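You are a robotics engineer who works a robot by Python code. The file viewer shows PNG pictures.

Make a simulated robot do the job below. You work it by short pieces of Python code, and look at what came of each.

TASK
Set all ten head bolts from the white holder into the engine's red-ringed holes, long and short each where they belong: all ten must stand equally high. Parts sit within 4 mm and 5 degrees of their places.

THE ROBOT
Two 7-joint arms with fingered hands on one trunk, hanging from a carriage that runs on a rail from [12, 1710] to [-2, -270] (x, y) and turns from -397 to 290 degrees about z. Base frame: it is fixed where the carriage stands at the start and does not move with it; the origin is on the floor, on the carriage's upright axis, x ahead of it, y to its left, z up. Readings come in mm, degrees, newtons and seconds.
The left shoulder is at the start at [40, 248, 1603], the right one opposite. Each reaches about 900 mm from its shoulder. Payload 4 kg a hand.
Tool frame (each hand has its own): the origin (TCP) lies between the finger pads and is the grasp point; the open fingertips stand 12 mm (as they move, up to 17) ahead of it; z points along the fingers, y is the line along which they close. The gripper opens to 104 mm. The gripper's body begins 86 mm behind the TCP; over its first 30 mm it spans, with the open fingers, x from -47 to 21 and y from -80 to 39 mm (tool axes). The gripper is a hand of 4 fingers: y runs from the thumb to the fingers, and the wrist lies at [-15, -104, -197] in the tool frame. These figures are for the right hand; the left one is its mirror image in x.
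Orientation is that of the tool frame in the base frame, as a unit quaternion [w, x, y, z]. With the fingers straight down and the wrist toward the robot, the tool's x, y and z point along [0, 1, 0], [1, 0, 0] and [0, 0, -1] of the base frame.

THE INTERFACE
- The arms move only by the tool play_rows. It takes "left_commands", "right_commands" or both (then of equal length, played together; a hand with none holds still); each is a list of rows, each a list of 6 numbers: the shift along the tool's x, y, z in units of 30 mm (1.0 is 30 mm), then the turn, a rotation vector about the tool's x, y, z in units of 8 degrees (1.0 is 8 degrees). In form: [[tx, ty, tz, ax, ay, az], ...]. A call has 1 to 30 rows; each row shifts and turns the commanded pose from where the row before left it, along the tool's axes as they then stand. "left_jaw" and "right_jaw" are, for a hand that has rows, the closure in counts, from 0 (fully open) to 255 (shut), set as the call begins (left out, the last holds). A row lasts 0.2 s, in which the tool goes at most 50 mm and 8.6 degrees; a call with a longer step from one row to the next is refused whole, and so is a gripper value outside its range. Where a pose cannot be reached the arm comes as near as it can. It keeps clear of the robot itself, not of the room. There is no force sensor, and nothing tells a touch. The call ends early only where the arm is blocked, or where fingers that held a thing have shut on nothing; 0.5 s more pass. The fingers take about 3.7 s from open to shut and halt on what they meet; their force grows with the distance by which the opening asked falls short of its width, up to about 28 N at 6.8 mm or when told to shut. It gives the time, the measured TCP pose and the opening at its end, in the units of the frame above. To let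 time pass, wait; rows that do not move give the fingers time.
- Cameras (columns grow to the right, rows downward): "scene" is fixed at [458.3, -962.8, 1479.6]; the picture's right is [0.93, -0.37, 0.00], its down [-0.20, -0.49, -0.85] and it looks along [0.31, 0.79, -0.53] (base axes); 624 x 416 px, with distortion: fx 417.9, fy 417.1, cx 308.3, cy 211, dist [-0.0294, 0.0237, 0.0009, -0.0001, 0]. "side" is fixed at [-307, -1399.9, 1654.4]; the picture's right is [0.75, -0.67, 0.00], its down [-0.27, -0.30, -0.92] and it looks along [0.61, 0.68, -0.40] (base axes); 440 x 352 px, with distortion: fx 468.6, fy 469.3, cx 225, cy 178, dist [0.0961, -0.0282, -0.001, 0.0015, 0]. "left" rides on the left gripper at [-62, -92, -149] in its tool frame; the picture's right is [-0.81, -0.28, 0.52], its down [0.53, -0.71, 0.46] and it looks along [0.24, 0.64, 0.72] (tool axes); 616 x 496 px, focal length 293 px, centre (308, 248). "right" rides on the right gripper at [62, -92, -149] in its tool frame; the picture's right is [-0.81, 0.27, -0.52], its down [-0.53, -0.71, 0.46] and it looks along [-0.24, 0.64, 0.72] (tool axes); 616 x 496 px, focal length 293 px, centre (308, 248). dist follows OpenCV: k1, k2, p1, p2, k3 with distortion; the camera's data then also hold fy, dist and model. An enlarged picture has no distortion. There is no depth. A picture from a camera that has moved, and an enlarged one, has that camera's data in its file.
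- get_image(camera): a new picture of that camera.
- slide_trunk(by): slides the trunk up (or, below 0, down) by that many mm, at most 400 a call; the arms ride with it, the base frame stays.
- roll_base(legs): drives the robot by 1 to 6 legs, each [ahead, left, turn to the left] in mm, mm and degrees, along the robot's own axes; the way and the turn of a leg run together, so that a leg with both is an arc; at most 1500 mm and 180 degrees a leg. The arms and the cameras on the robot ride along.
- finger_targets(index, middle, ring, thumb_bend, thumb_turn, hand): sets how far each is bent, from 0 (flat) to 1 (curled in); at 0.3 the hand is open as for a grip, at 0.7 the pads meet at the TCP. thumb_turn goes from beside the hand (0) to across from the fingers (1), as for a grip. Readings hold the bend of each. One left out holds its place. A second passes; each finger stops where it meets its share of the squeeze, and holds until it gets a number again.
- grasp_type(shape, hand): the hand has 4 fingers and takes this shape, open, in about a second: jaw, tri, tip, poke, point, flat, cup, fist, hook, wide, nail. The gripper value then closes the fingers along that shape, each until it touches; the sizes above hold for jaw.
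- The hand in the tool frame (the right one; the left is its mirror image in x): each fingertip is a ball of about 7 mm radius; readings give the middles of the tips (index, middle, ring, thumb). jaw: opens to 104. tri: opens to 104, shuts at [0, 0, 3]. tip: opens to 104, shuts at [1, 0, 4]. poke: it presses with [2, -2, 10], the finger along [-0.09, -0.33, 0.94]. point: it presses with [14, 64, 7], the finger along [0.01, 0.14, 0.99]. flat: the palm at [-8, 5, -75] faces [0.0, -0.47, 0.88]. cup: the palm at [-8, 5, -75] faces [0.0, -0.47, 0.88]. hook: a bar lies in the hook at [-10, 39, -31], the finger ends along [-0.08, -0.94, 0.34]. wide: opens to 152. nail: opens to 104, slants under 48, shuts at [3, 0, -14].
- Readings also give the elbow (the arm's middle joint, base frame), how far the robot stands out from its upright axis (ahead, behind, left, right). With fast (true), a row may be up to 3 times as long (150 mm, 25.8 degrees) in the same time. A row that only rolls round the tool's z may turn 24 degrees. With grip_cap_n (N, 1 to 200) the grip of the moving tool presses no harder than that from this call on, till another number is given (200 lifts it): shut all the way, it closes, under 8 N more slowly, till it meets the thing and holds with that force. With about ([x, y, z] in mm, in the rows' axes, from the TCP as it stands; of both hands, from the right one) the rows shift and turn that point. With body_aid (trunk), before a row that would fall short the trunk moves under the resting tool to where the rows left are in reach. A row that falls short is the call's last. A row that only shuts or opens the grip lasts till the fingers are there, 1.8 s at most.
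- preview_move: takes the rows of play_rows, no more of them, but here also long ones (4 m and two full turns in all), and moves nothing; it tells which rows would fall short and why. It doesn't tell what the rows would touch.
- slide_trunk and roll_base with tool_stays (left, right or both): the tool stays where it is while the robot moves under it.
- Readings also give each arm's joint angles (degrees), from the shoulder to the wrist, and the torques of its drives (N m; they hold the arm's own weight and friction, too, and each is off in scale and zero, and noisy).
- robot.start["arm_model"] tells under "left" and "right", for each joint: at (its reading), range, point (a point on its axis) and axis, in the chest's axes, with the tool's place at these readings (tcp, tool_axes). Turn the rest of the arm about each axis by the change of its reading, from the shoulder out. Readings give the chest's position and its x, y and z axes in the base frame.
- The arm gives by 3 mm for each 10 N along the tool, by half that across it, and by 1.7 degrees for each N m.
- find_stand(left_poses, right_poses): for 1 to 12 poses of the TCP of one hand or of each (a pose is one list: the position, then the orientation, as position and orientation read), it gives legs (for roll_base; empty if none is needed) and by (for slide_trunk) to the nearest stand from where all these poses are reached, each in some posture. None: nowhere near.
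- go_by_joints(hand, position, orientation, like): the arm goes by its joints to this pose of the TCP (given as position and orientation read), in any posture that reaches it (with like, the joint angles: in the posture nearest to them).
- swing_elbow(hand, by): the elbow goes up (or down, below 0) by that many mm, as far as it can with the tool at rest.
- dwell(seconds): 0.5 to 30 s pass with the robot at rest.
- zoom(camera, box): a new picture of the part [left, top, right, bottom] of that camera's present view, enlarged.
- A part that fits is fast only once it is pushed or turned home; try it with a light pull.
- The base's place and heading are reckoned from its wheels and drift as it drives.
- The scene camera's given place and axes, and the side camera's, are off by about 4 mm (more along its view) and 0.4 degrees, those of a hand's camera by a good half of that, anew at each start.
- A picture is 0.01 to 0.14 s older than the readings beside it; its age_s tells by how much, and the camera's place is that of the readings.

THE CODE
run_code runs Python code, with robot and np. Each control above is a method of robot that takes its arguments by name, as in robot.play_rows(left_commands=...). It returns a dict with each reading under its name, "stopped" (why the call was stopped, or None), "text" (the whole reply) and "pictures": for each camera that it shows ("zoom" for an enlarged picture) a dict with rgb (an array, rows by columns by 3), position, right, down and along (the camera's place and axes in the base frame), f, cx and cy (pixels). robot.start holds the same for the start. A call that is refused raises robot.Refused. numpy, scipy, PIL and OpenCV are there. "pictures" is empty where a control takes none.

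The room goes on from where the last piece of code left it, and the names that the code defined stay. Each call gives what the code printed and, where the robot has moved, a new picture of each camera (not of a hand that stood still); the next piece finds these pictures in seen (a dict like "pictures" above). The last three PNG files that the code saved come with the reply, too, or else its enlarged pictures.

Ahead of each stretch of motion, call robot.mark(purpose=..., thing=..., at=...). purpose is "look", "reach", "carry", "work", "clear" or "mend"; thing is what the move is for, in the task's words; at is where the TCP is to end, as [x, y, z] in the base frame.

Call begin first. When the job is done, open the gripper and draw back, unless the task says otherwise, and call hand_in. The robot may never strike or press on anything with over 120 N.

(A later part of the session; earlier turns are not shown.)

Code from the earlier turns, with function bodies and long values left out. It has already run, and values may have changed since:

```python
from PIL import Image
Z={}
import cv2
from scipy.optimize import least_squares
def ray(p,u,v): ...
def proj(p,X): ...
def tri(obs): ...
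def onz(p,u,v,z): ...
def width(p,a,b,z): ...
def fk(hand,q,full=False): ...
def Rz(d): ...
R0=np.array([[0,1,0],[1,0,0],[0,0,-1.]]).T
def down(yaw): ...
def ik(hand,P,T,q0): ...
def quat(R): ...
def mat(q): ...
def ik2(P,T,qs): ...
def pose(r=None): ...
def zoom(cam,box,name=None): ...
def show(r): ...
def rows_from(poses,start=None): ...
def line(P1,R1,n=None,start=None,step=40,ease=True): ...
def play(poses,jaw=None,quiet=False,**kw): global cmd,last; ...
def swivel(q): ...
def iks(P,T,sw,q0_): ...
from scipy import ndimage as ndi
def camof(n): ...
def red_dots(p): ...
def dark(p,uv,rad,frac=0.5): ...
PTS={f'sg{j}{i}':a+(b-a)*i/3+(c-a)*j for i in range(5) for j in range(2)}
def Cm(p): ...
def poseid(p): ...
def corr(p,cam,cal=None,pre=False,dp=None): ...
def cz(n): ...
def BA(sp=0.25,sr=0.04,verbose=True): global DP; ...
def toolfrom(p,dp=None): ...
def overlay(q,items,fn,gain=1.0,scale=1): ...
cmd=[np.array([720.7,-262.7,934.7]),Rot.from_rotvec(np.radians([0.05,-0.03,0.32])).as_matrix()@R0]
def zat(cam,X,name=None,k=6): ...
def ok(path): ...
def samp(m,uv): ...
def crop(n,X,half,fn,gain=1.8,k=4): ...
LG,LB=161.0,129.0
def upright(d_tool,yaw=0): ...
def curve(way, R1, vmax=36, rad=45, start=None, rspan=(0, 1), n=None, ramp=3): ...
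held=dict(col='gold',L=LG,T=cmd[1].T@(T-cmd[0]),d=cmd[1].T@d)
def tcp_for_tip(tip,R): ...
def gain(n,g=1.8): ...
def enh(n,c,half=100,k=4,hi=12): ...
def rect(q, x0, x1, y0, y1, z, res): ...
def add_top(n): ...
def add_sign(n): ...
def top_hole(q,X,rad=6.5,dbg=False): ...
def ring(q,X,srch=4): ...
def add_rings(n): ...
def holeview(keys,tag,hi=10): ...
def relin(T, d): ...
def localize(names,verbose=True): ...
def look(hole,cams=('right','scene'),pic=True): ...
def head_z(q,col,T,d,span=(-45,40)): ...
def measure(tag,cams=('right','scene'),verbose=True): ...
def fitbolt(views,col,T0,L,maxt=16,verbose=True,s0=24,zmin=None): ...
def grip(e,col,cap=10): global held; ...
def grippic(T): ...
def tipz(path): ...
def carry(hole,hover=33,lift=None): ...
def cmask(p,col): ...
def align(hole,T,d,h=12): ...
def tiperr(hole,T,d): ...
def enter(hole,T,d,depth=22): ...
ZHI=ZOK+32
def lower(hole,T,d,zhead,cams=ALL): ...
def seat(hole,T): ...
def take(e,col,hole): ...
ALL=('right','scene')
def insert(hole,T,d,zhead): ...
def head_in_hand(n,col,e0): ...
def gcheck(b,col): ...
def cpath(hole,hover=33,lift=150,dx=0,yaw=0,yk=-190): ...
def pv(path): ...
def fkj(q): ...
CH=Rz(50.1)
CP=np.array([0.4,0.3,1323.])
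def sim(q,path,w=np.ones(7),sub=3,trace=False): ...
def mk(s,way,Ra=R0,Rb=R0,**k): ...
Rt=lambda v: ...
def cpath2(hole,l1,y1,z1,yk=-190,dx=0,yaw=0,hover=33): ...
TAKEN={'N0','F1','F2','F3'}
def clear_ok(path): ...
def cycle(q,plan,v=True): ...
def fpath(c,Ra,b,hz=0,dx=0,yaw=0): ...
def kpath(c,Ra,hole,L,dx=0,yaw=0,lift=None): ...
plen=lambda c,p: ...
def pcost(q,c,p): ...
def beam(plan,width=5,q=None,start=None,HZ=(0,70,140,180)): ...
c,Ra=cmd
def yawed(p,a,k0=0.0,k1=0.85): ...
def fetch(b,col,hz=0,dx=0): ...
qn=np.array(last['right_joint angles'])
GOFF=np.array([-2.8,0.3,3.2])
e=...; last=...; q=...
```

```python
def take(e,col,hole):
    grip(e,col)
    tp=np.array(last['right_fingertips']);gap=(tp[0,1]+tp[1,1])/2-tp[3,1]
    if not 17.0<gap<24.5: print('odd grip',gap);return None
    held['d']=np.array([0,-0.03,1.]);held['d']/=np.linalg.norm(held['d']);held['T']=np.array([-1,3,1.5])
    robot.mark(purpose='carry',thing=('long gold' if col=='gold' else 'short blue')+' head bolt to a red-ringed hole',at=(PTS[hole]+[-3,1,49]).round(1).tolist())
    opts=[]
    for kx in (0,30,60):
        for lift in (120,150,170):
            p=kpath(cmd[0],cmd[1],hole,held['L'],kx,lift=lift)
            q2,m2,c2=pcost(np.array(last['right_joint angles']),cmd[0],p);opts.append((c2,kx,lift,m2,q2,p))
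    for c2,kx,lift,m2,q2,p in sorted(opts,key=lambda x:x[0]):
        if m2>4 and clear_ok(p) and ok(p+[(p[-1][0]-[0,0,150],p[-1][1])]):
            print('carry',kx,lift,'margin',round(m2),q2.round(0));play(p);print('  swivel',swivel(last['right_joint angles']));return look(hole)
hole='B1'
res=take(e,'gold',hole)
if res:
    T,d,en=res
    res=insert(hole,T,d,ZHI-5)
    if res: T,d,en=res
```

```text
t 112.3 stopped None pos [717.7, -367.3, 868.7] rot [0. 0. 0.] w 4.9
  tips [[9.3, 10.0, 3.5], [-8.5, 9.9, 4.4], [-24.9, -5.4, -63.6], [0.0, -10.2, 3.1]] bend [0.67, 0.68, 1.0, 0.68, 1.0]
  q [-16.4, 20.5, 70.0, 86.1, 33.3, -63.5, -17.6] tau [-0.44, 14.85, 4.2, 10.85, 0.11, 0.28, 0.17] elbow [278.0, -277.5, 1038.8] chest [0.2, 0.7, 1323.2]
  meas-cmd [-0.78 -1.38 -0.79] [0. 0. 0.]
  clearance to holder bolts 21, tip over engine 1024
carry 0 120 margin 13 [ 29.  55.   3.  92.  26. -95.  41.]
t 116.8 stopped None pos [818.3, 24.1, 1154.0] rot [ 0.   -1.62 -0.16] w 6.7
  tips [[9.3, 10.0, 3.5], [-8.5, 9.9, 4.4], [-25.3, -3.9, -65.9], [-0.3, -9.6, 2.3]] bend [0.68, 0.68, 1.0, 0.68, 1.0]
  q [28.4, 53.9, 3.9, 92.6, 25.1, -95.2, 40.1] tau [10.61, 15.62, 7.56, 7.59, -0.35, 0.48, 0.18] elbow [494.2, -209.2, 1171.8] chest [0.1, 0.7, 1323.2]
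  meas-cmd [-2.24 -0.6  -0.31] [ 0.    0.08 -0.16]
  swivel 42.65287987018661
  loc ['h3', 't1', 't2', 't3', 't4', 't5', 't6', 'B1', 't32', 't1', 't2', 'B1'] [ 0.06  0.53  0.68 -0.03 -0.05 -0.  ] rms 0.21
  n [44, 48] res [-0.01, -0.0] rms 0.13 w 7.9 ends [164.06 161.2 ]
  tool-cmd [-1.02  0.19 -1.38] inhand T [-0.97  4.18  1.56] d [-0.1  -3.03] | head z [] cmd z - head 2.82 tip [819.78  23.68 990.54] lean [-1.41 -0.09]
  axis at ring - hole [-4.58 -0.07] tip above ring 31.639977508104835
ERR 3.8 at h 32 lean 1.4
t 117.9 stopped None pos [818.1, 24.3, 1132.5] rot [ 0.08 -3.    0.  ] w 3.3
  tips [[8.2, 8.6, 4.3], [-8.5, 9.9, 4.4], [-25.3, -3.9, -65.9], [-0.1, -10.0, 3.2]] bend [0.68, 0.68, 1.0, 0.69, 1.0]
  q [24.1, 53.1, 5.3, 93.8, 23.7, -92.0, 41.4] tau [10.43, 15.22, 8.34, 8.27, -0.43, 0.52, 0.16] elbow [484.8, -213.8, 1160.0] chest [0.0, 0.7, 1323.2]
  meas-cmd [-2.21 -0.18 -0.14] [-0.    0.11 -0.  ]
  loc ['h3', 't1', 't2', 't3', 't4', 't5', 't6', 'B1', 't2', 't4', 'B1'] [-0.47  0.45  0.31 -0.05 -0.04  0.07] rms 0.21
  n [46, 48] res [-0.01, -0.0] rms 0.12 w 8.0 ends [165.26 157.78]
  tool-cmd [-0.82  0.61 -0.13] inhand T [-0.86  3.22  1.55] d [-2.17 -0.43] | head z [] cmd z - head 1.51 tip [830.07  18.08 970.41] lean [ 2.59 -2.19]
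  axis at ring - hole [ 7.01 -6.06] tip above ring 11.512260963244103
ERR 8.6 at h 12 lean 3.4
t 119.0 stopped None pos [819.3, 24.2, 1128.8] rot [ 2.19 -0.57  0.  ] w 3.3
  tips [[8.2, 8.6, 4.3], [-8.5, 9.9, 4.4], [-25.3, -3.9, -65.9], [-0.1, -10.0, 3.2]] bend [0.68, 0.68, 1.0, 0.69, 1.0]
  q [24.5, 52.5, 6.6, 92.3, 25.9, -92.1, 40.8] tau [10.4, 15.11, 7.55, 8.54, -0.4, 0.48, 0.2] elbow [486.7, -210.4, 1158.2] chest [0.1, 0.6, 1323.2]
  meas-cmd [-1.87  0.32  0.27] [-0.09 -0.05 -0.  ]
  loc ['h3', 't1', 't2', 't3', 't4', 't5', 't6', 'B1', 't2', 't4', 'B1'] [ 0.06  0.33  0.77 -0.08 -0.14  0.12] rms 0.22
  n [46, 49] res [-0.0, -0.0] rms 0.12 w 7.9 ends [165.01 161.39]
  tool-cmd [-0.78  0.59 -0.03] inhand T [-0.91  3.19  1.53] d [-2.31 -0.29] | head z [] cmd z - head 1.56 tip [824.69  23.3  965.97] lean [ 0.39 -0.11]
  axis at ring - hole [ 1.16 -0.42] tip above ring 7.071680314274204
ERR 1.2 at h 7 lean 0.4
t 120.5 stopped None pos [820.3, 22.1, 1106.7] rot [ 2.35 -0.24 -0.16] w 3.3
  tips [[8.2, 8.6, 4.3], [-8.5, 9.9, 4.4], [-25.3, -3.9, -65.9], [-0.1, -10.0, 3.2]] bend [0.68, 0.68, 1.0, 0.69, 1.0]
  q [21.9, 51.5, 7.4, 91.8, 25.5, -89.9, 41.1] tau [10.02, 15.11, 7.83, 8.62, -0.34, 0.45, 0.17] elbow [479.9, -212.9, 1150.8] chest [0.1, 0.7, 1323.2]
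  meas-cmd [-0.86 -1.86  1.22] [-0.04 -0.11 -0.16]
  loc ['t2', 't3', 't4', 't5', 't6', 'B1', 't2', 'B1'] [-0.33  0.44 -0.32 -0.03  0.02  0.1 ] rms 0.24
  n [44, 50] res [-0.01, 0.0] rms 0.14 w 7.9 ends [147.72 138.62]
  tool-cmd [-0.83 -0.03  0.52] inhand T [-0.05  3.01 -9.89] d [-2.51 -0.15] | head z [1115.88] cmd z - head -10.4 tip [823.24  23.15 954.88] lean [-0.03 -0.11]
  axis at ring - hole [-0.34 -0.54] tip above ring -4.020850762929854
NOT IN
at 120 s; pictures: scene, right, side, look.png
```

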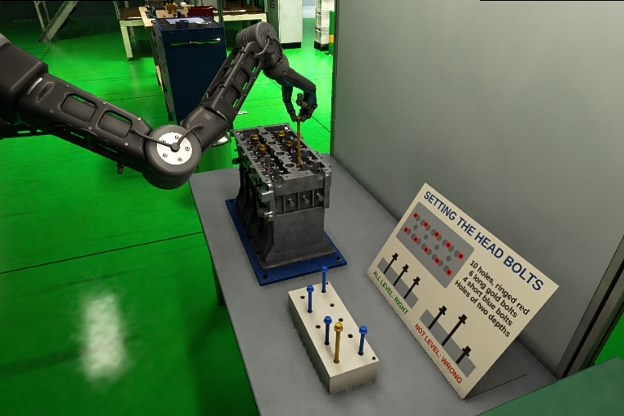

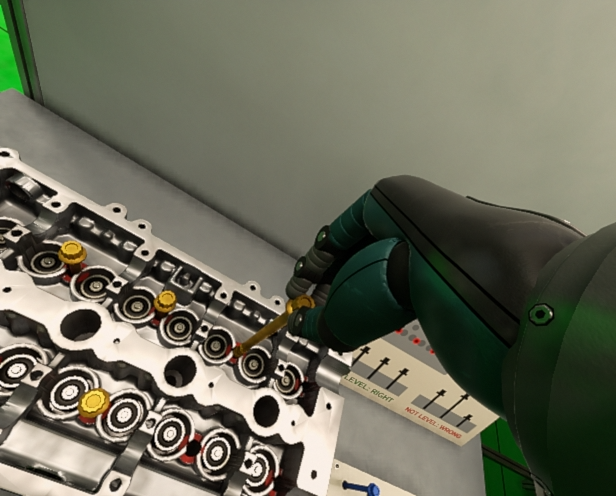

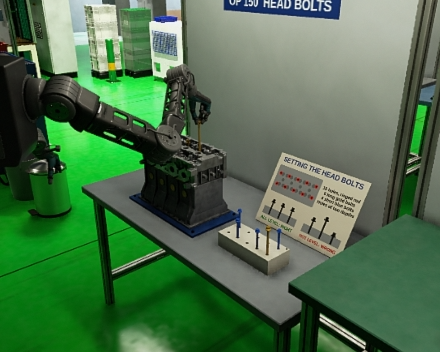

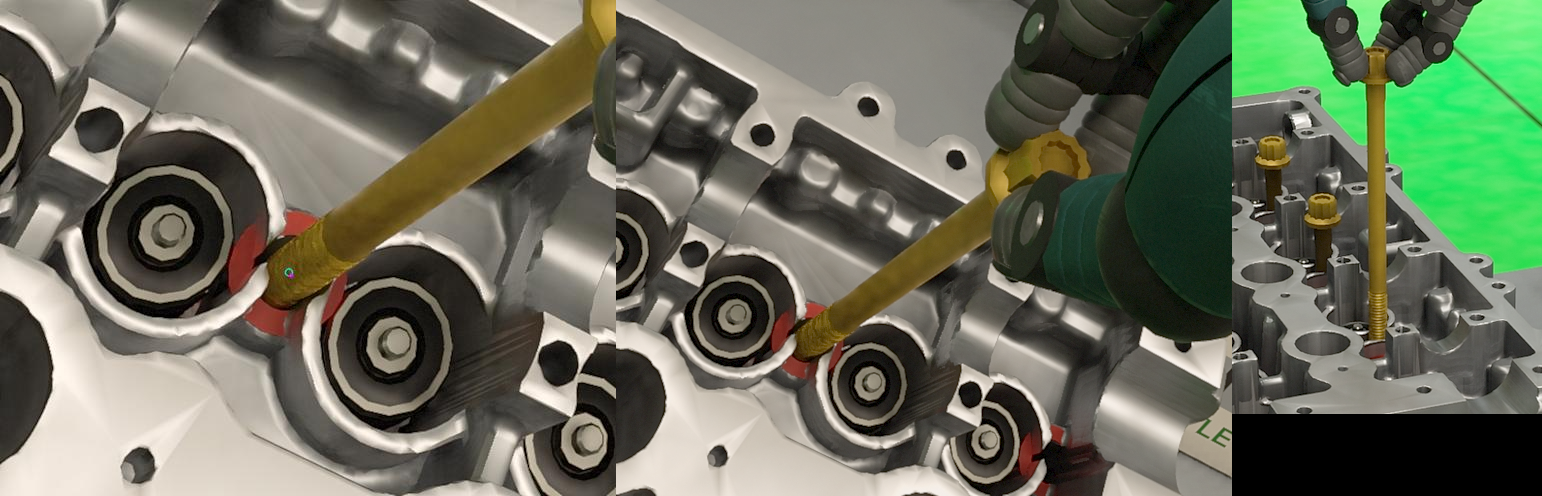

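```python
def head_z(q,col,T,d,span=(-45,40)):
    m=cmask(q,col);v=T-q['position'];v/=np.linalg.norm(v);nn=np.cross(d,v);nn/=np.linalg.norm(nn);c=v@d;out=[]
    for lat in (-6.2,-5.6,5.6,6.2):
        s=np.arange(span[1],span[0],-0.05);pr=samp(m,proj(q,T+s[:,None]*d+lat*nn))>0.45
        pr=ndi.binary_opening(pr,np.ones(12))
        if pr.any() and not pr[0]: out.append((T+(s[pr.argmax()]-np.sqrt(8.75**2-lat**2)*c/np.sqrt(1-c*c)-11.5)*d)[2])
    out=np.array(out)
    return out[np.abs(out-np.median(out))<2.5] if len(out) else out
T,d,en=look(hole)
h=T[2]+held['L']*d[2]-PTS[hole][2]
if h<-12:
    T,d,en=lower(hole,T,d,ZHI-5,ALL)
```

```text
loc ['t2', 't3', 't4', 't5', 't6', 'B1', 't2', 'B1'] [-0.32  0.44 -0.31 -0.02  0.02  0.09] rms 0.24
  n [44, 50] res [-0.01, 0.0] rms 0.13 w 7.9 ends [147.11 138.63]
  tool-cmd [-0.83 -0.02  0.52] inhand T [-0.55  2.98  2.17] d [-2.52 -0.15] | head z [1103.62 1103.87 1103.93] cmd z - head 1.67 tip [823.24  23.13 942.81] lean [-0.03 -0.12]
  axis at ring - hole [-0.33 -0.54] tip above ring -16.091229692927413
t 122.2 stopped None pos [819.4, 23.6, 1031.3] rot [ 2.27  0.   -0.16] w 5.9
  tips [[9.3, 8.8, 2.6], [-8.6, 9.1, 3.7], [-25.3, -3.9, -65.9], [-0.1, -10.0, 3.2]] bend [0.69, 0.68, 1.0, 0.68, 1.0]
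  q [15.3, 48.7, 6.8, 89.4, 22.9, -81.3, 43.3] tau [9.7, 15.59, 7.7, 9.26, -0.37, 0.54, 0.2] elbow [461.5, -220.3, 1126.0] chest [0.0, 0.8, 1322.8]
  meas-cmd [-1.96 -0.63  0.23] [-0.12  0.13 -0.16]
  loc ['t3', 't4', 't5', 'B1', 'B2', 't4', 'B1'] [ 0.7   1.09  0.61 -0.04 -0.45  0.01] rms 0.21
  n [33, 47] res [-0.01, -0.01] rms 0.10 w 7.5 ends [126.95 134.08]
  tool-cmd [-0.43  0.86 -0.6 ] inhand T [-0.72  3.1   0.72] d [-2.01 -1.19] | head z [1029.62 1029.46 1030.16] cmd z - head 1.33 tip [822.1   25.09 868.76] lean [-0.69  0.25]
  axis at ring - hole [-0.39  1.  ] tip above ring -90.14191212742787
at 122 s; pictures: scene, right, side, look.png
```

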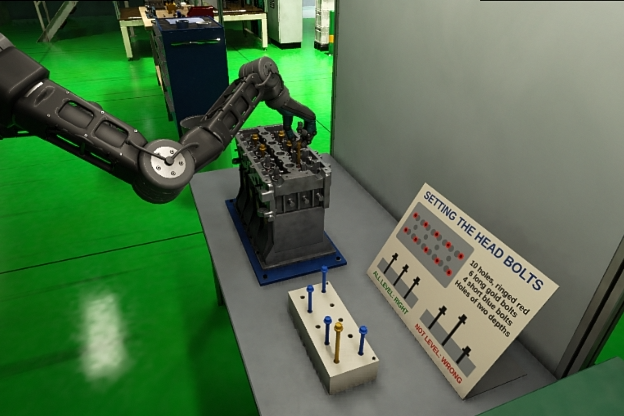

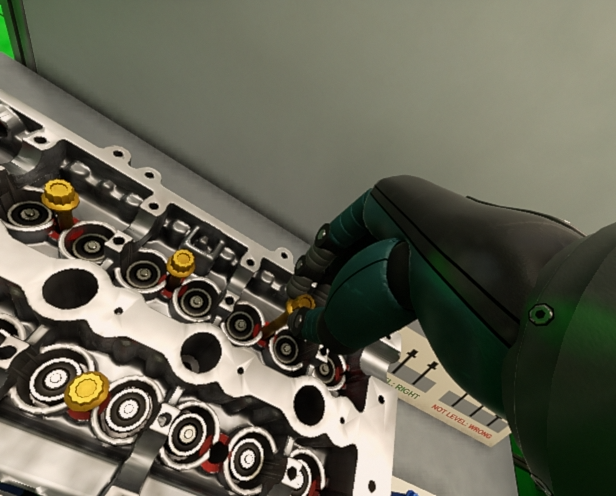

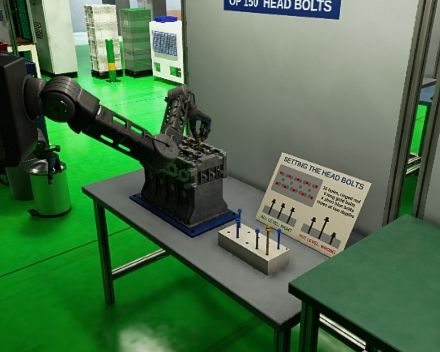

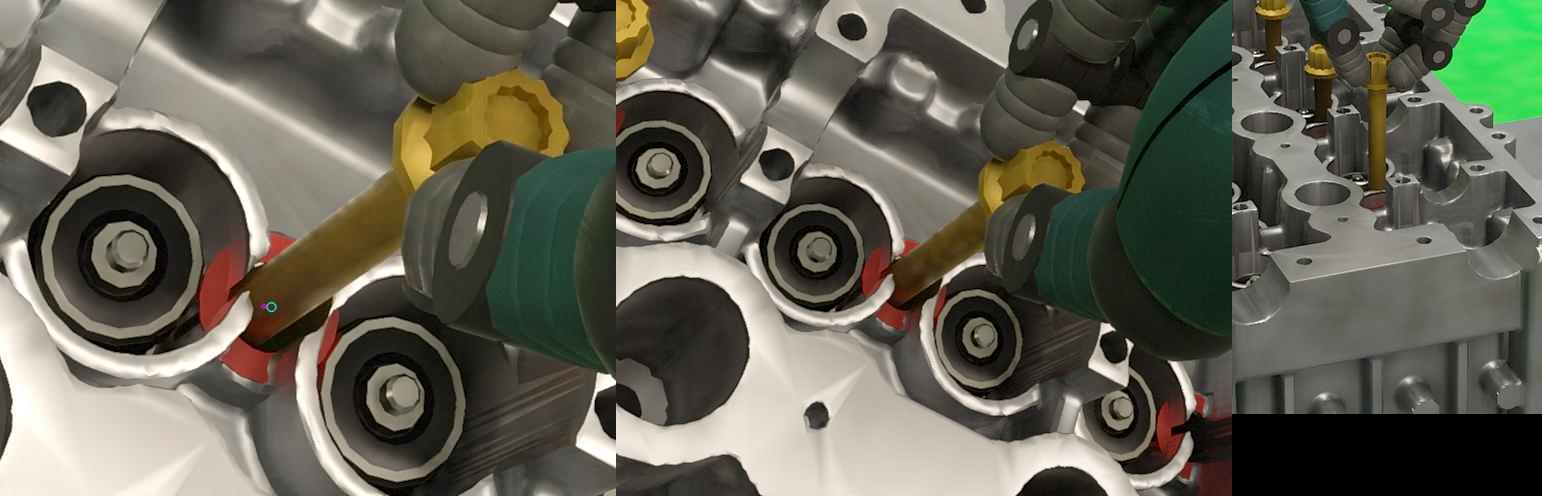

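```python
hz=seat(hole,T)
plan=[('N4','A1'),('F0','B4'),('N1','A4'),('N3','B0'),('F4','A0')]
B=beam(plan,width=4)
for x in B[:3]: print(round(x[0]),x[3])
```

```text
t 124.5 stopped None pos [819.9, 25.1, 1005.7] rot [ 2.35 -0.08  0.  ] w 23.6
  tips [[9.5, 19.5, 4.2], [-9.2, 19.2, 4.6], [-25.7, -7.2, -55.9], [1.1, -19.3, 3.2]] bend [0.61, 0.61, 0.95, 0.61, 1.0]
  q [13.9, 47.3, 6.4, 87.9, 21.7, -78.4, 43.7] tau [9.58, 15.63, 7.57, 8.67, -0.25, 0.4, 0.13] elbow [453.3, -218.5, 1118.1] chest [0.1, 0.7, 1322.8]
  meas-cmd [-1.46  0.87 -1.53] [-0.04  0.05  0.  ]
SEATED head z [1004.25 1003.5  1002.3  1002.45]
7886 [('N4', 'A1', 70, 0, 0, 36, 26, 115, 15), ('F0', 'B4', 70, 0, 0, 18, 15, 23, 12), ('N1', 'A4', 0, 0, 60, 39, 24, 49, 13), ('N3', 'B0', 140, 0, 0, 39, 15, 66, 25), ('F4', 'A0', 0, 0, 0, 54, 29, 85, 21)]
7928 [('N4', 'A1', 70, 0, 0, 36, 26, 115, 15), ('F0', 'B4', 70, 0, 0, 18, 15, 23, 12), ('N1', 'A4', 0, 0, 60, 39, 24, 49, 13), ('N3', 'B0', 180, 50, 0, 32, 14, 51, 21), ('F4', 'A0', 0, 0, 0, 45, 36, 73, 24)]
8003 [('N4', 'A1', 70, 0, 0, 36, 26, 115, 15), ('F0', 'B4', 70, 0, 0, 18, 15, 23, 12), ('N1', 'A4', 0, 0, 60, 39, 24, 49, 13), ('N3', 'B0', 180, 50, 0, 32, 14, 51, 21), ('F4', 'A0', 70, 0, 0, 37, 30, 59, 19)]
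at 125 s; pictures: scene, right, side, seat.png
```

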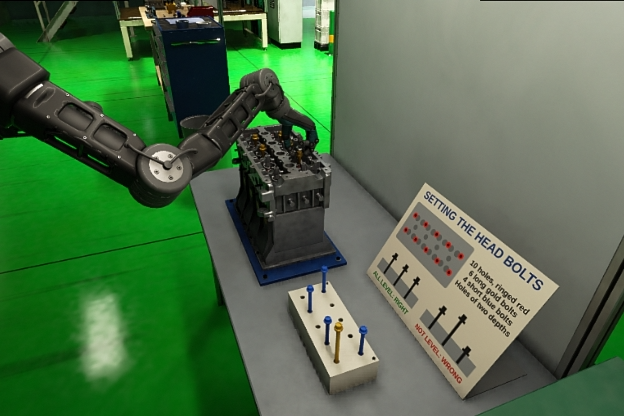

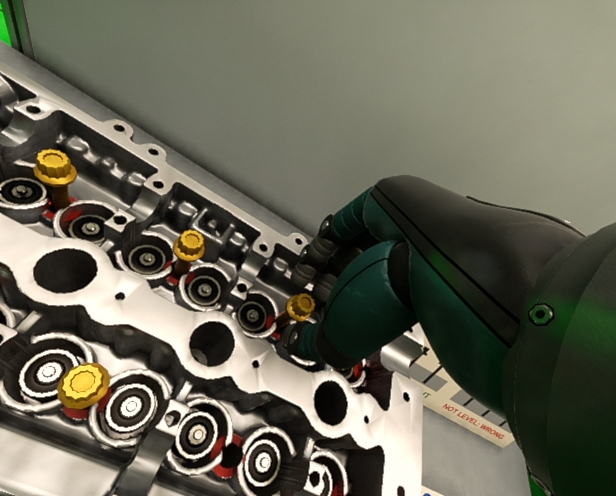

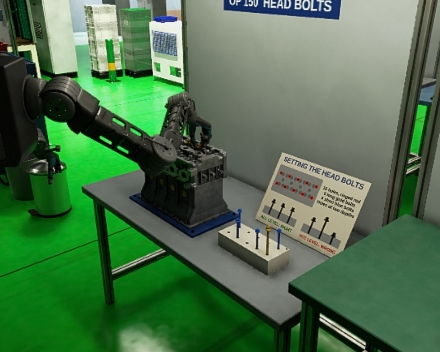

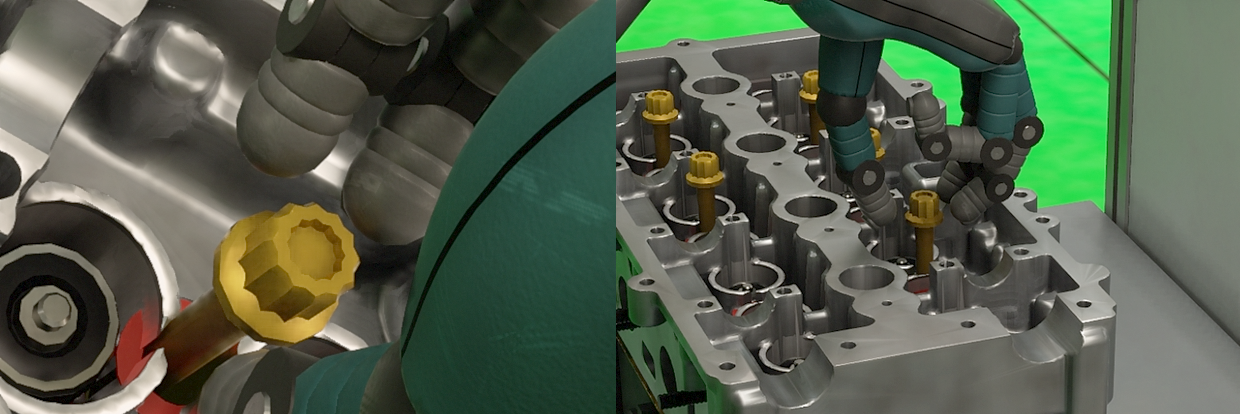

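```python
qn=np.array(last['right_joint angles']);c,Ra=cmd;best=None
for hz,dx in ((70,0),(100,0),(120,0),(140,0),(160,0),(160,40)):
    p=fpath(c,Ra,'N4',hz,dx);q1,m1,c1=pcost(qn,c,p);s=f'{hz} {dx} sw{swivel(q1):.0f}/m{m1:.0f}'
    for kx in (0,60):
        p2=kpath(*p[-1],'A1',LG,kx,lift=120);p2+=line(np.r_[p2[-1][0][:2],1008],p2[-1][1],n=3,start=p2[-1],ease=False)
        q2,m2,c2=pcost(q1,p[-1][0],p2);s+=f' | {kx}: {q2.round(0)} sw {swivel(q2):.0f} m {m2:.0f} cost {c1+c2:.0f}'
        if swivel(q2)<65 and (best is None or c1+c2<best[0]): best=(c1+c2,hz,dx)
    print(s)
print(best)
e=fetch('N4','gold',*best[1:])
```

```text
70 0 sw36/m26 | 0: [-36. 104.  10. 107.  48. -57.  96.] sw 115 m 15 cost 1517 | 60: [-36. 104.  10. 107.  48. -57.  96.] sw 115 m 20 cost 1524
100 0 sw31/m22 | 0: [ -3.  64.   1. 107.  29. -79.  67.] sw 69 m 12 cost 1550 | 60: [ -3.  65.   1. 107.  30. -79.  67.] sw 70 m 17 cost 1557
120 0 sw29/m19 | 0: [ -2.  57.   5. 107.  25. -82.  61.] sw 60 m 11 cost 1597 | 60: [ -2.  57.   5. 107.  25. -82.  61.] sw 61 m 15 cost 1581
140 0 sw26/m17 | 0: [ -1.  51.   8. 107.  21. -85.  56.] sw 54 m 9 cost 1659 | 60: [ -1.  52.   8. 107.  21. -84.  56.] sw 54 m 12 cost 1613
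160 0 sw23/m15 | 0: [  0.  47.  10. 107.  18. -86.  52.] sw 48 m 8 cost 1718 | 60: [  0.  47.  10. 107.  18. -86.  52.] sw 49 m 9 cost 1696
160 40 sw23/m18 | 0: [  1.  46.  11. 107.  17. -86.  51.] sw 47 m 8 cost 1732 | 60: [  0.  46.  10. 107.  17. -86.  51.] sw 47 m 9 cost 1714
(np.float64(1581.3375487265012), 120, 0)
predicted [-20.  29.  78.  70.  43. -61. -30.] 29 19 first rows [[0.0, 0.0, 10.0], [0.0, 0.0, 34.0], [-1.0, -7.0, 72.0]]
t 128.9 stopped None pos [716.9, -465.8, 869.5] rot [ 0.16 -0.16  0.16] w 23.8
  tips [[7.5, 19.0, 4.3], [-9.2, 19.2, 4.6], [-25.7, -7.2, -55.9], [1.1, -19.3, 3.2]] bend [0.61, 0.61, 0.95, 0.61, 1.0]
  q [-19.8, 29.2, 78.3, 69.8, 43.4, -61.6, -30.8] tau [-1.58, 18.27, 4.4, 11.82, 0.25, 0.43, 0.15] elbow [302.9, -311.6, 1069.5] chest [-0.9, 0.0, 1323.5]
  meas-cmd [-0.71  0.6   0.83] [ 0.16 -0.16  0.16]
  swivel 28.165129929900246
  n [50, 50] res [-0.0, -0.0] rms 0.04 w 7.5 ends [126.88 131.45]
  tool-cmd [-0.13  0.8  -0.5 ] bolt-tool [ 2.83 -0.64 -2.7 ] bolt-map [-0.1   0.46  0.  ]
  head in hand [ 2.86 -0.69 -3.05] rms 0.65 prior [ 3.07 -0.56 -3.23]
at 129 s; pictures: scene, right, side, look.png
```

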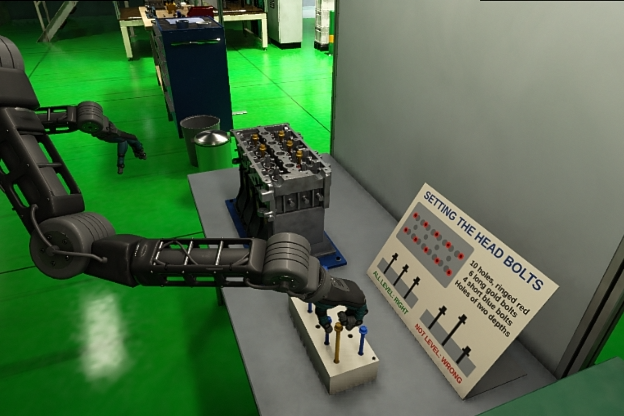

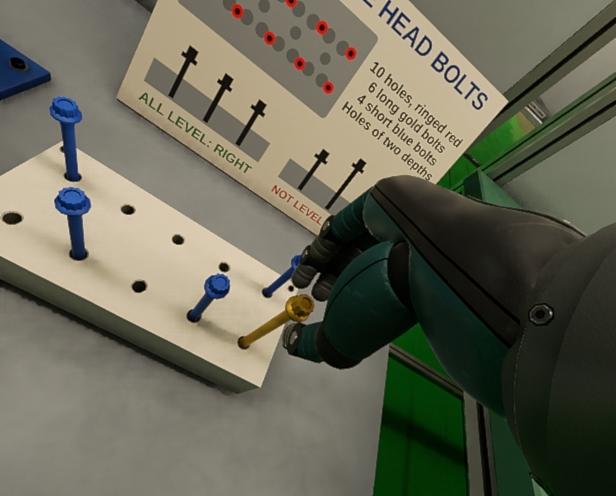

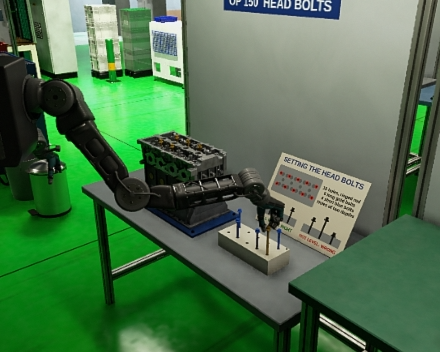

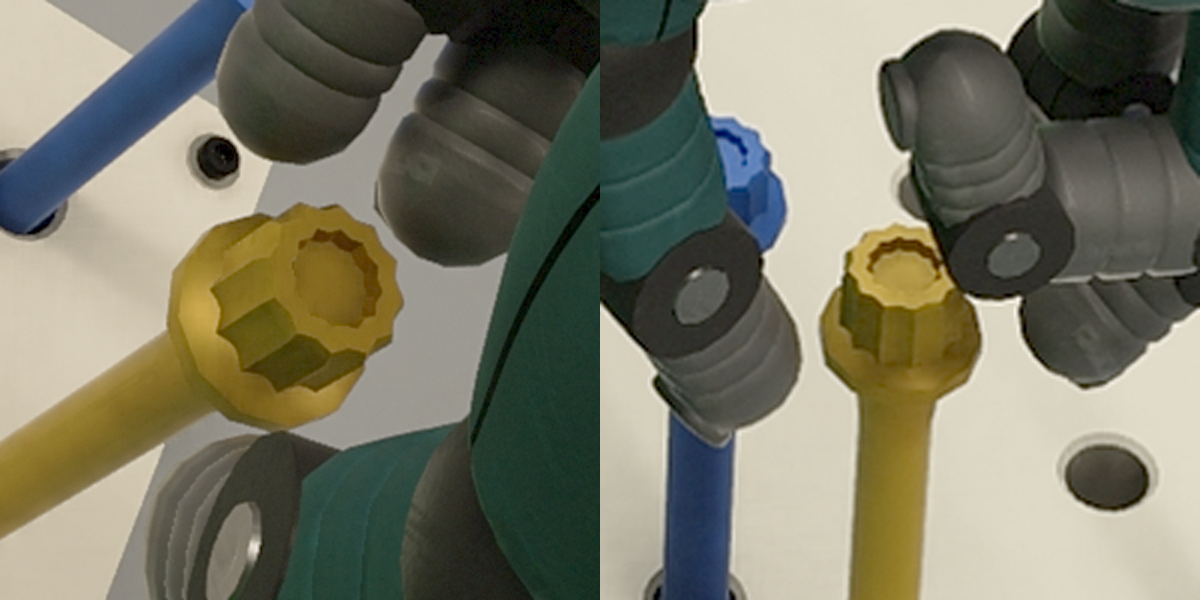

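```python
hole='A1'
res=take(e,'gold',hole)
if res:
    T,d,en=res
    res=insert(hole,T,d,ZHI-5)
    if res: T,d,en=res
```

```text
t 130.8 stopped None pos [716.4, -465.1, 868.7] rot [ 0.16 -0.16  0.16] w 6.1
  tips [[9.2, 10.0, 3.9], [-9.3, 9.6, 3.7], [-25.2, -6.5, -62.9], [-0.2, -9.8, 2.9]] bend [0.68, 0.69, 1.0, 0.68, 1.0]
  q [-19.8, 28.9, 78.4, 70.1, 43.3, -61.5, -30.7] tau [-1.83, 18.65, 4.72, 11.38, 0.3, 0.38, 0.15] elbow [302.9, -313.4, 1068.1] chest [-0.9, -0.1, 1323.5]
  meas-cmd [-0.86  1.05  0.55] [ 0.16 -0.16  0.16]
  clearance to holder bolts 15, tip over engine 1024
  clearance to holder bolts 15, tip over engine 1024
  clearance to holder bolts 32, tip over engine 1024
carry 30 150 margin 14 [ 12.  67.   7. 111.  38. -97.  58.]
t 135.6 stopped None pos [736.8, 27.7, 1154.1] rot [ 0.08 -1.54 -0.16] w 6.1
  tips [[9.2, 10.0, 3.9], [-9.3, 9.6, 3.7], [-25.3, -4.4, -65.3], [0.0, -10.1, 1.8]] bend [0.68, 0.69, 1.0, 0.68, 1.0]
  q [11.8, 68.1, 5.7, 110.8, 39.3, -96.3, 59.4] tau [8.09, 15.8, 10.29, 4.64, -0.5, 0.33, 0.17] elbow [484.3, -281.8, 1215.5] chest [-1.0, 0.0, 1323.7]
  meas-cmd [-1.62  2.42 -0.21] [ 0.08  0.16 -0.16]
  swivel 62.24335400158313
  loc ['h2', 't4', 't7', 'A1', 't10', 't20', 't31', 't7', 'A1'] [ 0.46  0.38 -0.01  0.02 -0.03 -0.05] rms 0.12
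  n [46, 37] res [0.02, -0.0] rms 0.19 w 8.1 ends [164.62 161.21]
  tool-cmd [-0.08  2.48 -1.45] inhand T [-0.33  3.02  0.62] d [-1.16 -2.48] | head z [1152.44 1152.2 ] cmd z - head 1.99 tip [738.48  24.7  991.37] lean [-1.03 -0.97]
  axis at ring - hole [-3.57 -0.13] tip above ring 32.468730954100124
ERR 3.0 at h 32 lean 1.4
t 136.7 stopped None pos [737.5, 22.2, 1131.2] rot [ 0.97 -2.43 -0.16] w 7.1
  tips [[8.7, 9.6, 2.8], [-9.3, 9.6, 3.7], [-25.3, -4.4, -65.3], [0.0, -10.1, 1.8]] bend [0.69, 0.68, 1.0, 0.68, 1.0]
  q [4.6, 66.3, 10.3, 112.2, 36.7, -93.1, 59.9] tau [8.27, 16.53, 10.1, 5.27, -0.57, 0.35, 0.17] elbow [471.9, -292.2, 1200.7] chest [-1.0, -0.1, 1323.7]
  meas-cmd [-0.98  0.1  -0.6 ] [ 0.01  0.3  -0.16]
  loc ['t4', 't7', 'A1', 'A2', 't10', 't20', 't31', 't7', 'A1'] [ 1.3   0.04  0.26 -0.03 -0.03  0.09] rms 0.11
  n [48, 40] res [-0.0, -0.02] rms 0.18 w 8.1 ends [164.11 160.58]
  tool-cmd [-0.01  0.41 -0.68] inhand T [-0.44  2.86  0.02] d [ 1.43 -1.82] | head z [1131.11 1131.17 1131.37] cmd z - head 0.59 tip [743.24  28.79 970.37] lean [0.68 2.39]
  axis at ring - hole [1.92 4.99] tip above ring 11.46644007464613
ERR 4.8 at h 11 lean 2.5
t 138.0 stopped None pos [737.4, 24.3, 1128.0] rot [-1.46 -2.11  0.  ] w 7.1
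  tips [[8.7, 9.6, 2.8], [-9.3, 9.6, 3.7], [-25.3, -4.4, -65.3], [0.0, -10.1, 1.8]] bend [0.69, 0.68, 1.0, 0.68, 1.0]
  q [8.3, 67.2, 5.4, 111.0, 36.2, -94.3, 59.9] tau [8.03, 15.99, 10.5, 5.07, -0.6, 0.35, 0.2] elbow [479.6, -284.5, 1206.1] chest [-0.9, -0.1, 1323.7]
  meas-cmd [-1.22 -0.04  0.48] [-0.04 -0.06  0.  ]
  loc ['t4', 't7', 'A1', 't10', 't20', 't7', 'A1'] [ 1.7   0.03  0.68 -0.03 -0.1   0.13] rms 0.09
  n [47, 46] res [0.02, -0.0] rms 0.19 w 8.2 ends [164.91 159.93]
  tool-cmd [ 0.55  1.8  -1.43] inhand T [-0.48  2.68  1.49] d [ 1.62 -1.68] | head z [] cmd z - head 2.81 tip [743.1   25.84 963.71] lean [0.43 0.08]
  axis at ring - hole [1.68 1.57] tip above ring 4.811199750854485
ERR 2.3 at h 5 lean 0.4
t 139.3 stopped None pos [734.5, 23.1, 1105.1] rot [-1.22 -1.7   0.  ] w 7.0
  tips [[8.7, 9.6, 2.8], [-9.3, 9.6, 3.7], [-25.3, -4.4, -65.3], [0.2, -10.2, 3.3]] bend [0.69, 0.68, 1.0, 0.68, 1.0]
  q [5.0, 65.9, 6.5, 111.1, 35.0, -92.5, 60.4] tau [8.24, 16.37, 10.49, 5.46, -0.59, 0.35, 0.2] elbow [474.6, -288.6, 1195.8] chest [-1.1, -0.1, 1323.7]
  meas-cmd [-3.7   0.1  -1.64] [ 0.28 -0.08  0.01]
  loc ['t7', 'A1', 't10', 't20', 't7', 'A1'] [ 1.12  0.09 -0.23  0.04 -0.05 -0.02] rms 0.06
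  n [47, 50] res [0.01, -0.01] rms 0.15 w 8.0 ends [145.85 139.24]
  tool-cmd [-1.45  1.42 -1.04] inhand T [-0.62  2.63  1.49] d [ 1.63 -1.37] | head z [] cmd z - head 2.45 tip [740.05  25.02 943.29] lean [0.22 0.44]
  axis at ring - hole [-1.47  0.62] tip above ring -15.607459501921198
t 141.0 stopped None pos [737.7, 23.6, 1031.2] rot [-1.22 -1.7   0.  ] w 7.0
  tips [[8.7, 9.6, 2.8], [-9.3, 9.6, 3.7], [-25.3, -4.4, -65.3], [0.2, -10.2, 3.3]] bend [0.69, 0.68, 1.0, 0.68, 1.0]
  q [-0.5, 62.5, 3.2, 108.3, 29.2, -84.4, 63.1] tau [7.51, 15.88, 10.32, 6.16, -0.57, 0.33, 0.15] elbow [456.8, -288.6, 1174.9] chest [-0.9, -0.1, 1323.6]
  meas-cmd [-1.72  0.64 -0.65] [ 0.28 -0.08  0.01]
  loc ['A1', 'A2', 't10', 't20', 'A1'] [ 0.72  0.41 -1.35  0.02 -0.02  0.03] rms 0.08
  n [43, 49] res [0.0, 0.01] rms 0.11 w 7.5 ends [127.64 133.99]
  tool-cmd [-0.13  1.72 -1.06] inhand T [-0.78  3.11  1.78] d [ 1.89 -1.98] | head z [1029.07 1029.17] cmd z - head 2.73 tip [741.38  25.82 868.13] lean [-0.38  0.69]
  axis at ring - hole [0.53 0.44] tip above ring -90.76551901247296
at 141 s; pictures: scene, right, side, look.png
```

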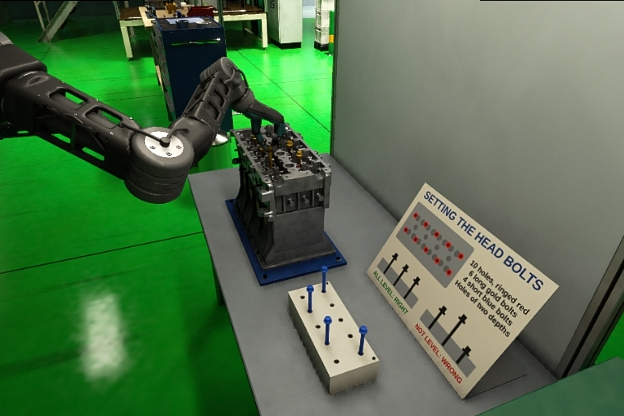

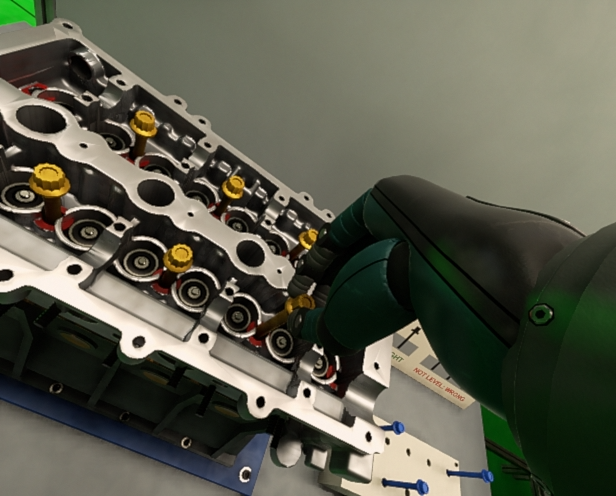

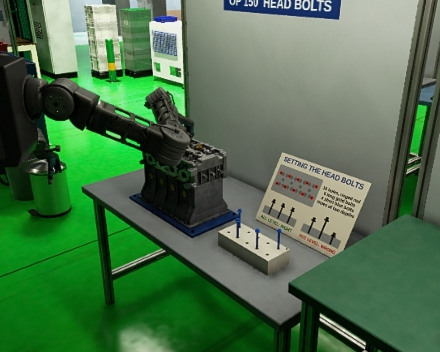

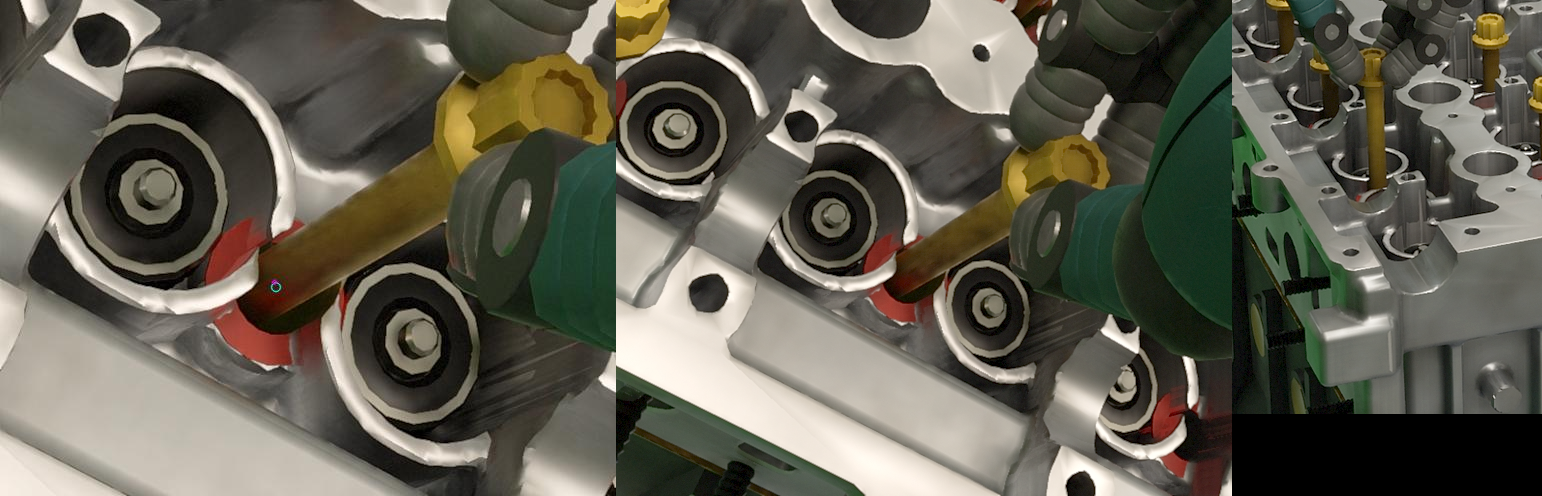

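```python
hz=seat(hole,T)
plan=[('F0','B4'),('N1','A4'),('N3','B0'),('F4','A0')]
B=beam(plan,width=4)
for x in B[:3]: print(round(x[0]),x[3])
def sideview(q,T,res=0.05):
    v=T-q['position'];v/=np.linalg.norm(v);nn=np.cross(v,[0,0,1.]);nn/=np.linalg.norm(nn)
    a=np.arange(-13,13,res);b=np.arange(7,-23,-res);A,B_=np.meshgrid(a,b)
    uv=proj(q,T+A.reshape(-1,1)*nn+B_.reshape(-1,1)*np.array([0,0,1.])).reshape(*A.shape,2).astype(np.float32)
    im=cv2.remap(q['rgb'],uv[...,0],uv[...,1],cv2.INTER_CUBIC);im=np.clip(255*(im/255.)**(1/1.8),0,255).astype(np.uint8)
    for z in (0,-5,-10,-15): im[int((7-z)/res),::4]=(255,0,0)
    return im
Image.fromarray(np.hstack([sideview(cz('d4'),PTS['N0']),sideview(cz('d4'),PTS['F0']),sideview(cz('s4'),PTS['N0']),sideview(cz('s4'),PTS['F0'])])).save('a.png')
```

```text
t 143.2 stopped None pos [737.8, 22.8, 1008.0] rot [-1.22 -1.7   0.  ] w 23.8
  tips [[8.6, 18.8, 4.2], [-9.0, 19.6, 3.8], [-25.2, -7.0, -56.6], [0.1, -20.7, 2.9]] bend [0.61, 0.61, 0.96, 0.6, 1.0]
  q [-1.8, 61.1, 2.2, 107.2, 27.1, -82.0, 63.7] tau [7.55, 16.06, 9.7, 6.26, -0.44, 0.25, 0.12] elbow [453.0, -290.7, 1166.8] chest [-0.9, -0.1, 1323.6]
  meas-cmd [-1.62 -0.16 -0.63] [ 0.28 -0.08  0.01]
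SEATED head z [1003.62 1003.42 1002.37 1002.32]
6499 [('F0', 'B4', 140, 0, 60, 46, 19, 48, 23), ('N1', 'A4', 140, 0, 60, 40, 17, 50, 13), ('N3', 'B0', 140, 0, 0, 41, 15, 69, 25), ('F4', 'A0', 0, 0, 0, 56, 28, 87, 18)]
6548 [('F0', 'B4', 140, 0, 60, 46, 19, 48, 23), ('N1', 'A4', 140, 0, 60, 40, 17, 50, 13), ('N3', 'B0', 180, 50, 0, 33, 14, 53, 22), ('F4', 'A0', 0, 0, 0, 46, 35, 75, 25)]
6604 [('F0', 'B4', 140, 0, 60, 46, 19, 48, 23), ('N1', 'A4', 140, 0, 60, 40, 17, 50, 13), ('N3', 'B0', 0, 50, 0, 60, 23, 102, 15), ('F4', 'A0', 70, -50, 60, 63, 16, 92, 8)]
at 143 s; pictures: scene, right, side, seat.png
```

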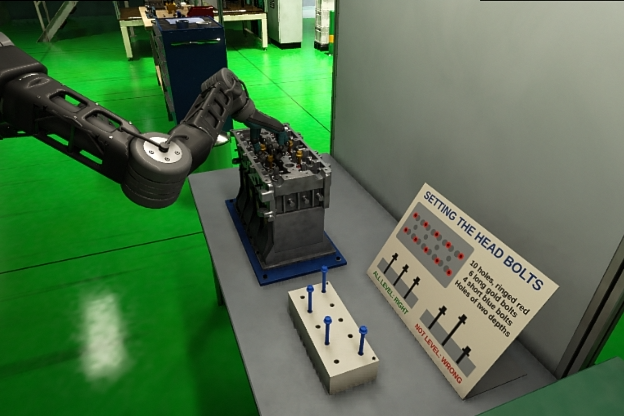

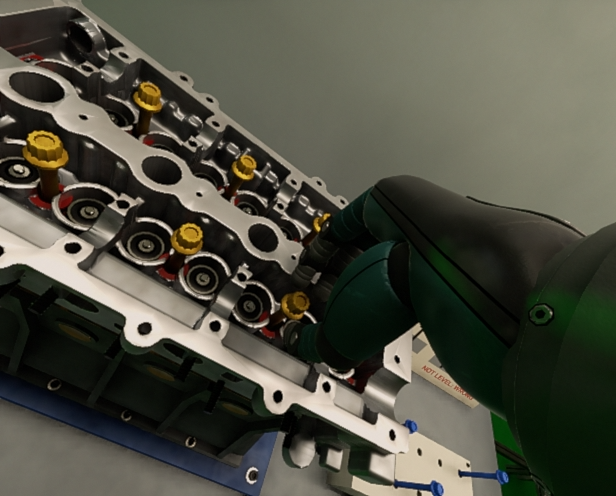

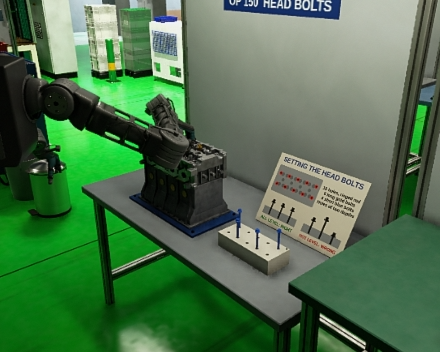

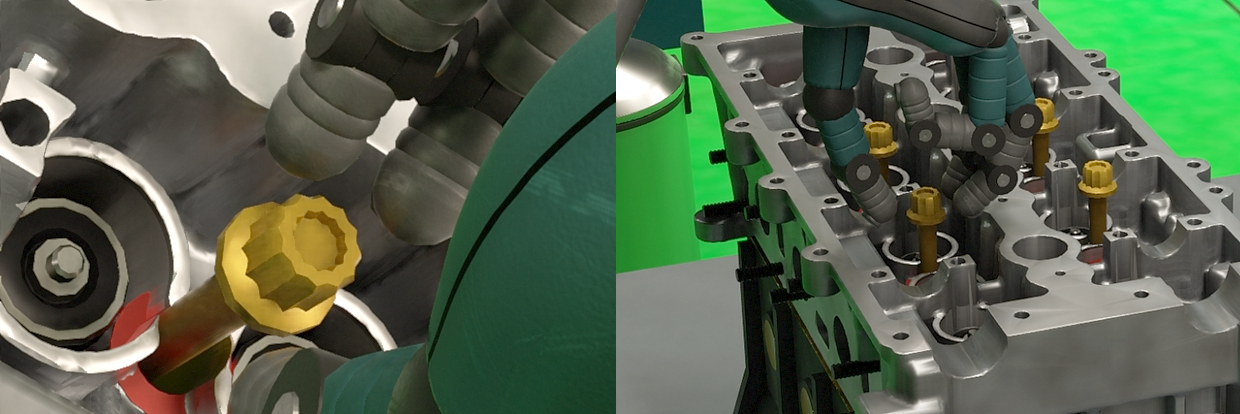

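View /workdir/runs/start0/a.png

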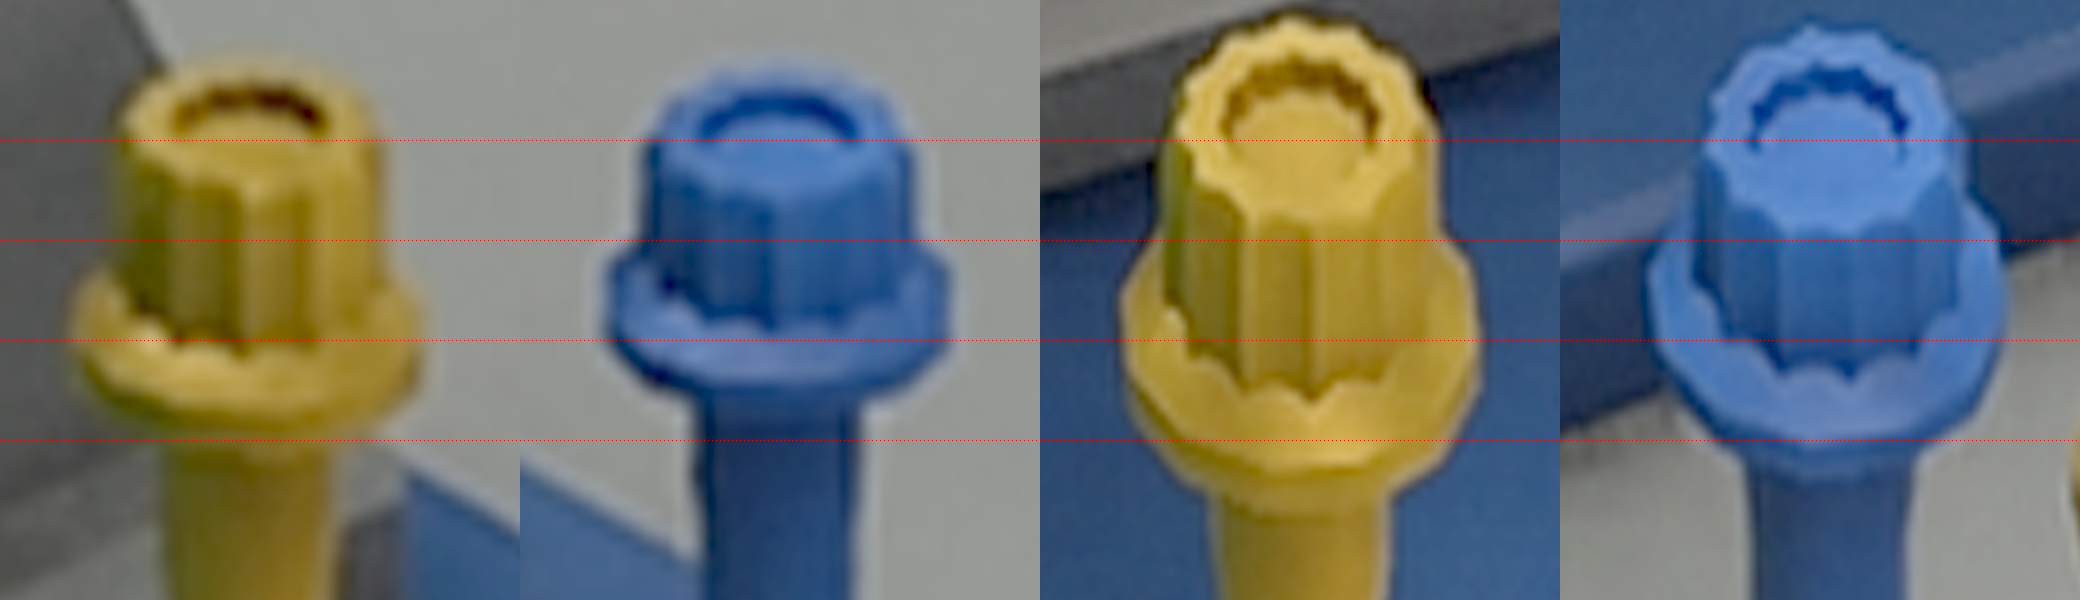

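```python
_head_z=head_z
def head_z(q,col,T,d,span=(-45,40)): return _head_z(q,col,T,d,span)-(2.3 if col=='blue' else 0)
def head_in_hand(n,col,e0):
    q=corr(Z[n],'right');P,R=toolfrom(Z[n]);m=cmask(q,col)>0.5;T0=P+e0;k_=0.8 if col=='blue' else 1
    c=proj(q,T0-[0,0,5]);ppm=q['f']/((T0-q['position'])@q['along'])
    yy,xx=np.mgrid[:m.shape[0],:m.shape[1]];m=ndi.binary_opening(m&(np.hypot(xx-c[0],yy-c[1])<14*ppm),np.ones((3,3)))
    lab,k=ndi.label(m);m=lab==lab[int(c[1]),int(c[0])];pix=np.stack([xx[m],yy[m]],1)
    a=proj(q,T0+[0,0,10])-proj(q,T0);a0=np.arctan2(a[1],a[0]);th=a0+np.radians(np.linspace(-100,100,41));U=np.stack([np.cos(th),np.sin(th)],1)
    sup=(pix@U.T).max(0)+0.3;ph=np.linspace(0,2*np.pi,120);cir=np.stack([np.cos(ph),np.sin(ph),0*ph],1)
    M=np.vstack([cir*6.65,cir*8.75-[0,0,10*k_],cir*8.75-[0,0,11.5*k_]])
    s=least_squares(lambda x:np.r_[((proj(q,P+x+M)@U.T).max(0)-sup)/2.0,(x-e0)/0.8],e0,loss='soft_l1',diff_step=1e-3)
    return R0@R.T@s.x,np.sqrt(np.mean(s.fun[:-3]**2))*2
for b in ('F0','N1','N3','F4'): print(b,PTS[b]);PTS[b][2]=833.4
WANT=np.array([3.3,-1.0,-2.9]);GOFF=np.array([-2.8,0.3,3.6])
e=fetch('F0','blue',140,0)
```

```text
F0 [ 777.58 -266.59  833.74]
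N1 [ 721.19 -316.3   833.39]
N3 [ 720.46 -415.96  832.58]
F4 [ 776.22 -466.47  832.94]
predicted [-21.  33.  44.  80.  32. -51.  10.] 46 19 first rows [[0.0, 0.0, 10.0], [0.0, 0.0, 35.0], [1.0, -6.0, 73.0]]
t 147.1 stopped None pos [773.2, -263.6, 835.1] rot [0.   0.16 0.  ] w 24.2
  tips [[8.6, 18.8, 4.2], [-9.0, 19.6, 3.8], [-24.1, -6.9, -55.1], [0.1, -20.7, 2.9]] bend [0.61, 0.61, 0.95, 0.6, 1.0]
  q [-20.6, 32.8, 44.4, 79.6, 31.7, -51.2, 9.7] tau [1.97, 17.76, 6.52, 9.99, -0.03, 0.5, 0.08] elbow [321.0, -307.2, 1071.2] chest [-0.9, 0.1, 1322.9]
  meas-cmd [-1.58  2.69 -1.9 ] [0.   0.16 0.  ]
  swivel 45.436335019343396
  n [50, 50] res [0.0, -0.0] rms 0.04 w 7.6 ends [ 96.02 100.7 ]
  tool-cmd [-0.43  2.71 -3.08] bolt-tool [ 4.19 -2.07 -0.52] bolt-map [0.96 0.94 0.  ]
  head in hand [ 4.05 -2.31 -1.09] rms 1.24 prior [ 4.65 -2.07 -0.99]
at 147 s; pictures: scene, right, side, look.png
```

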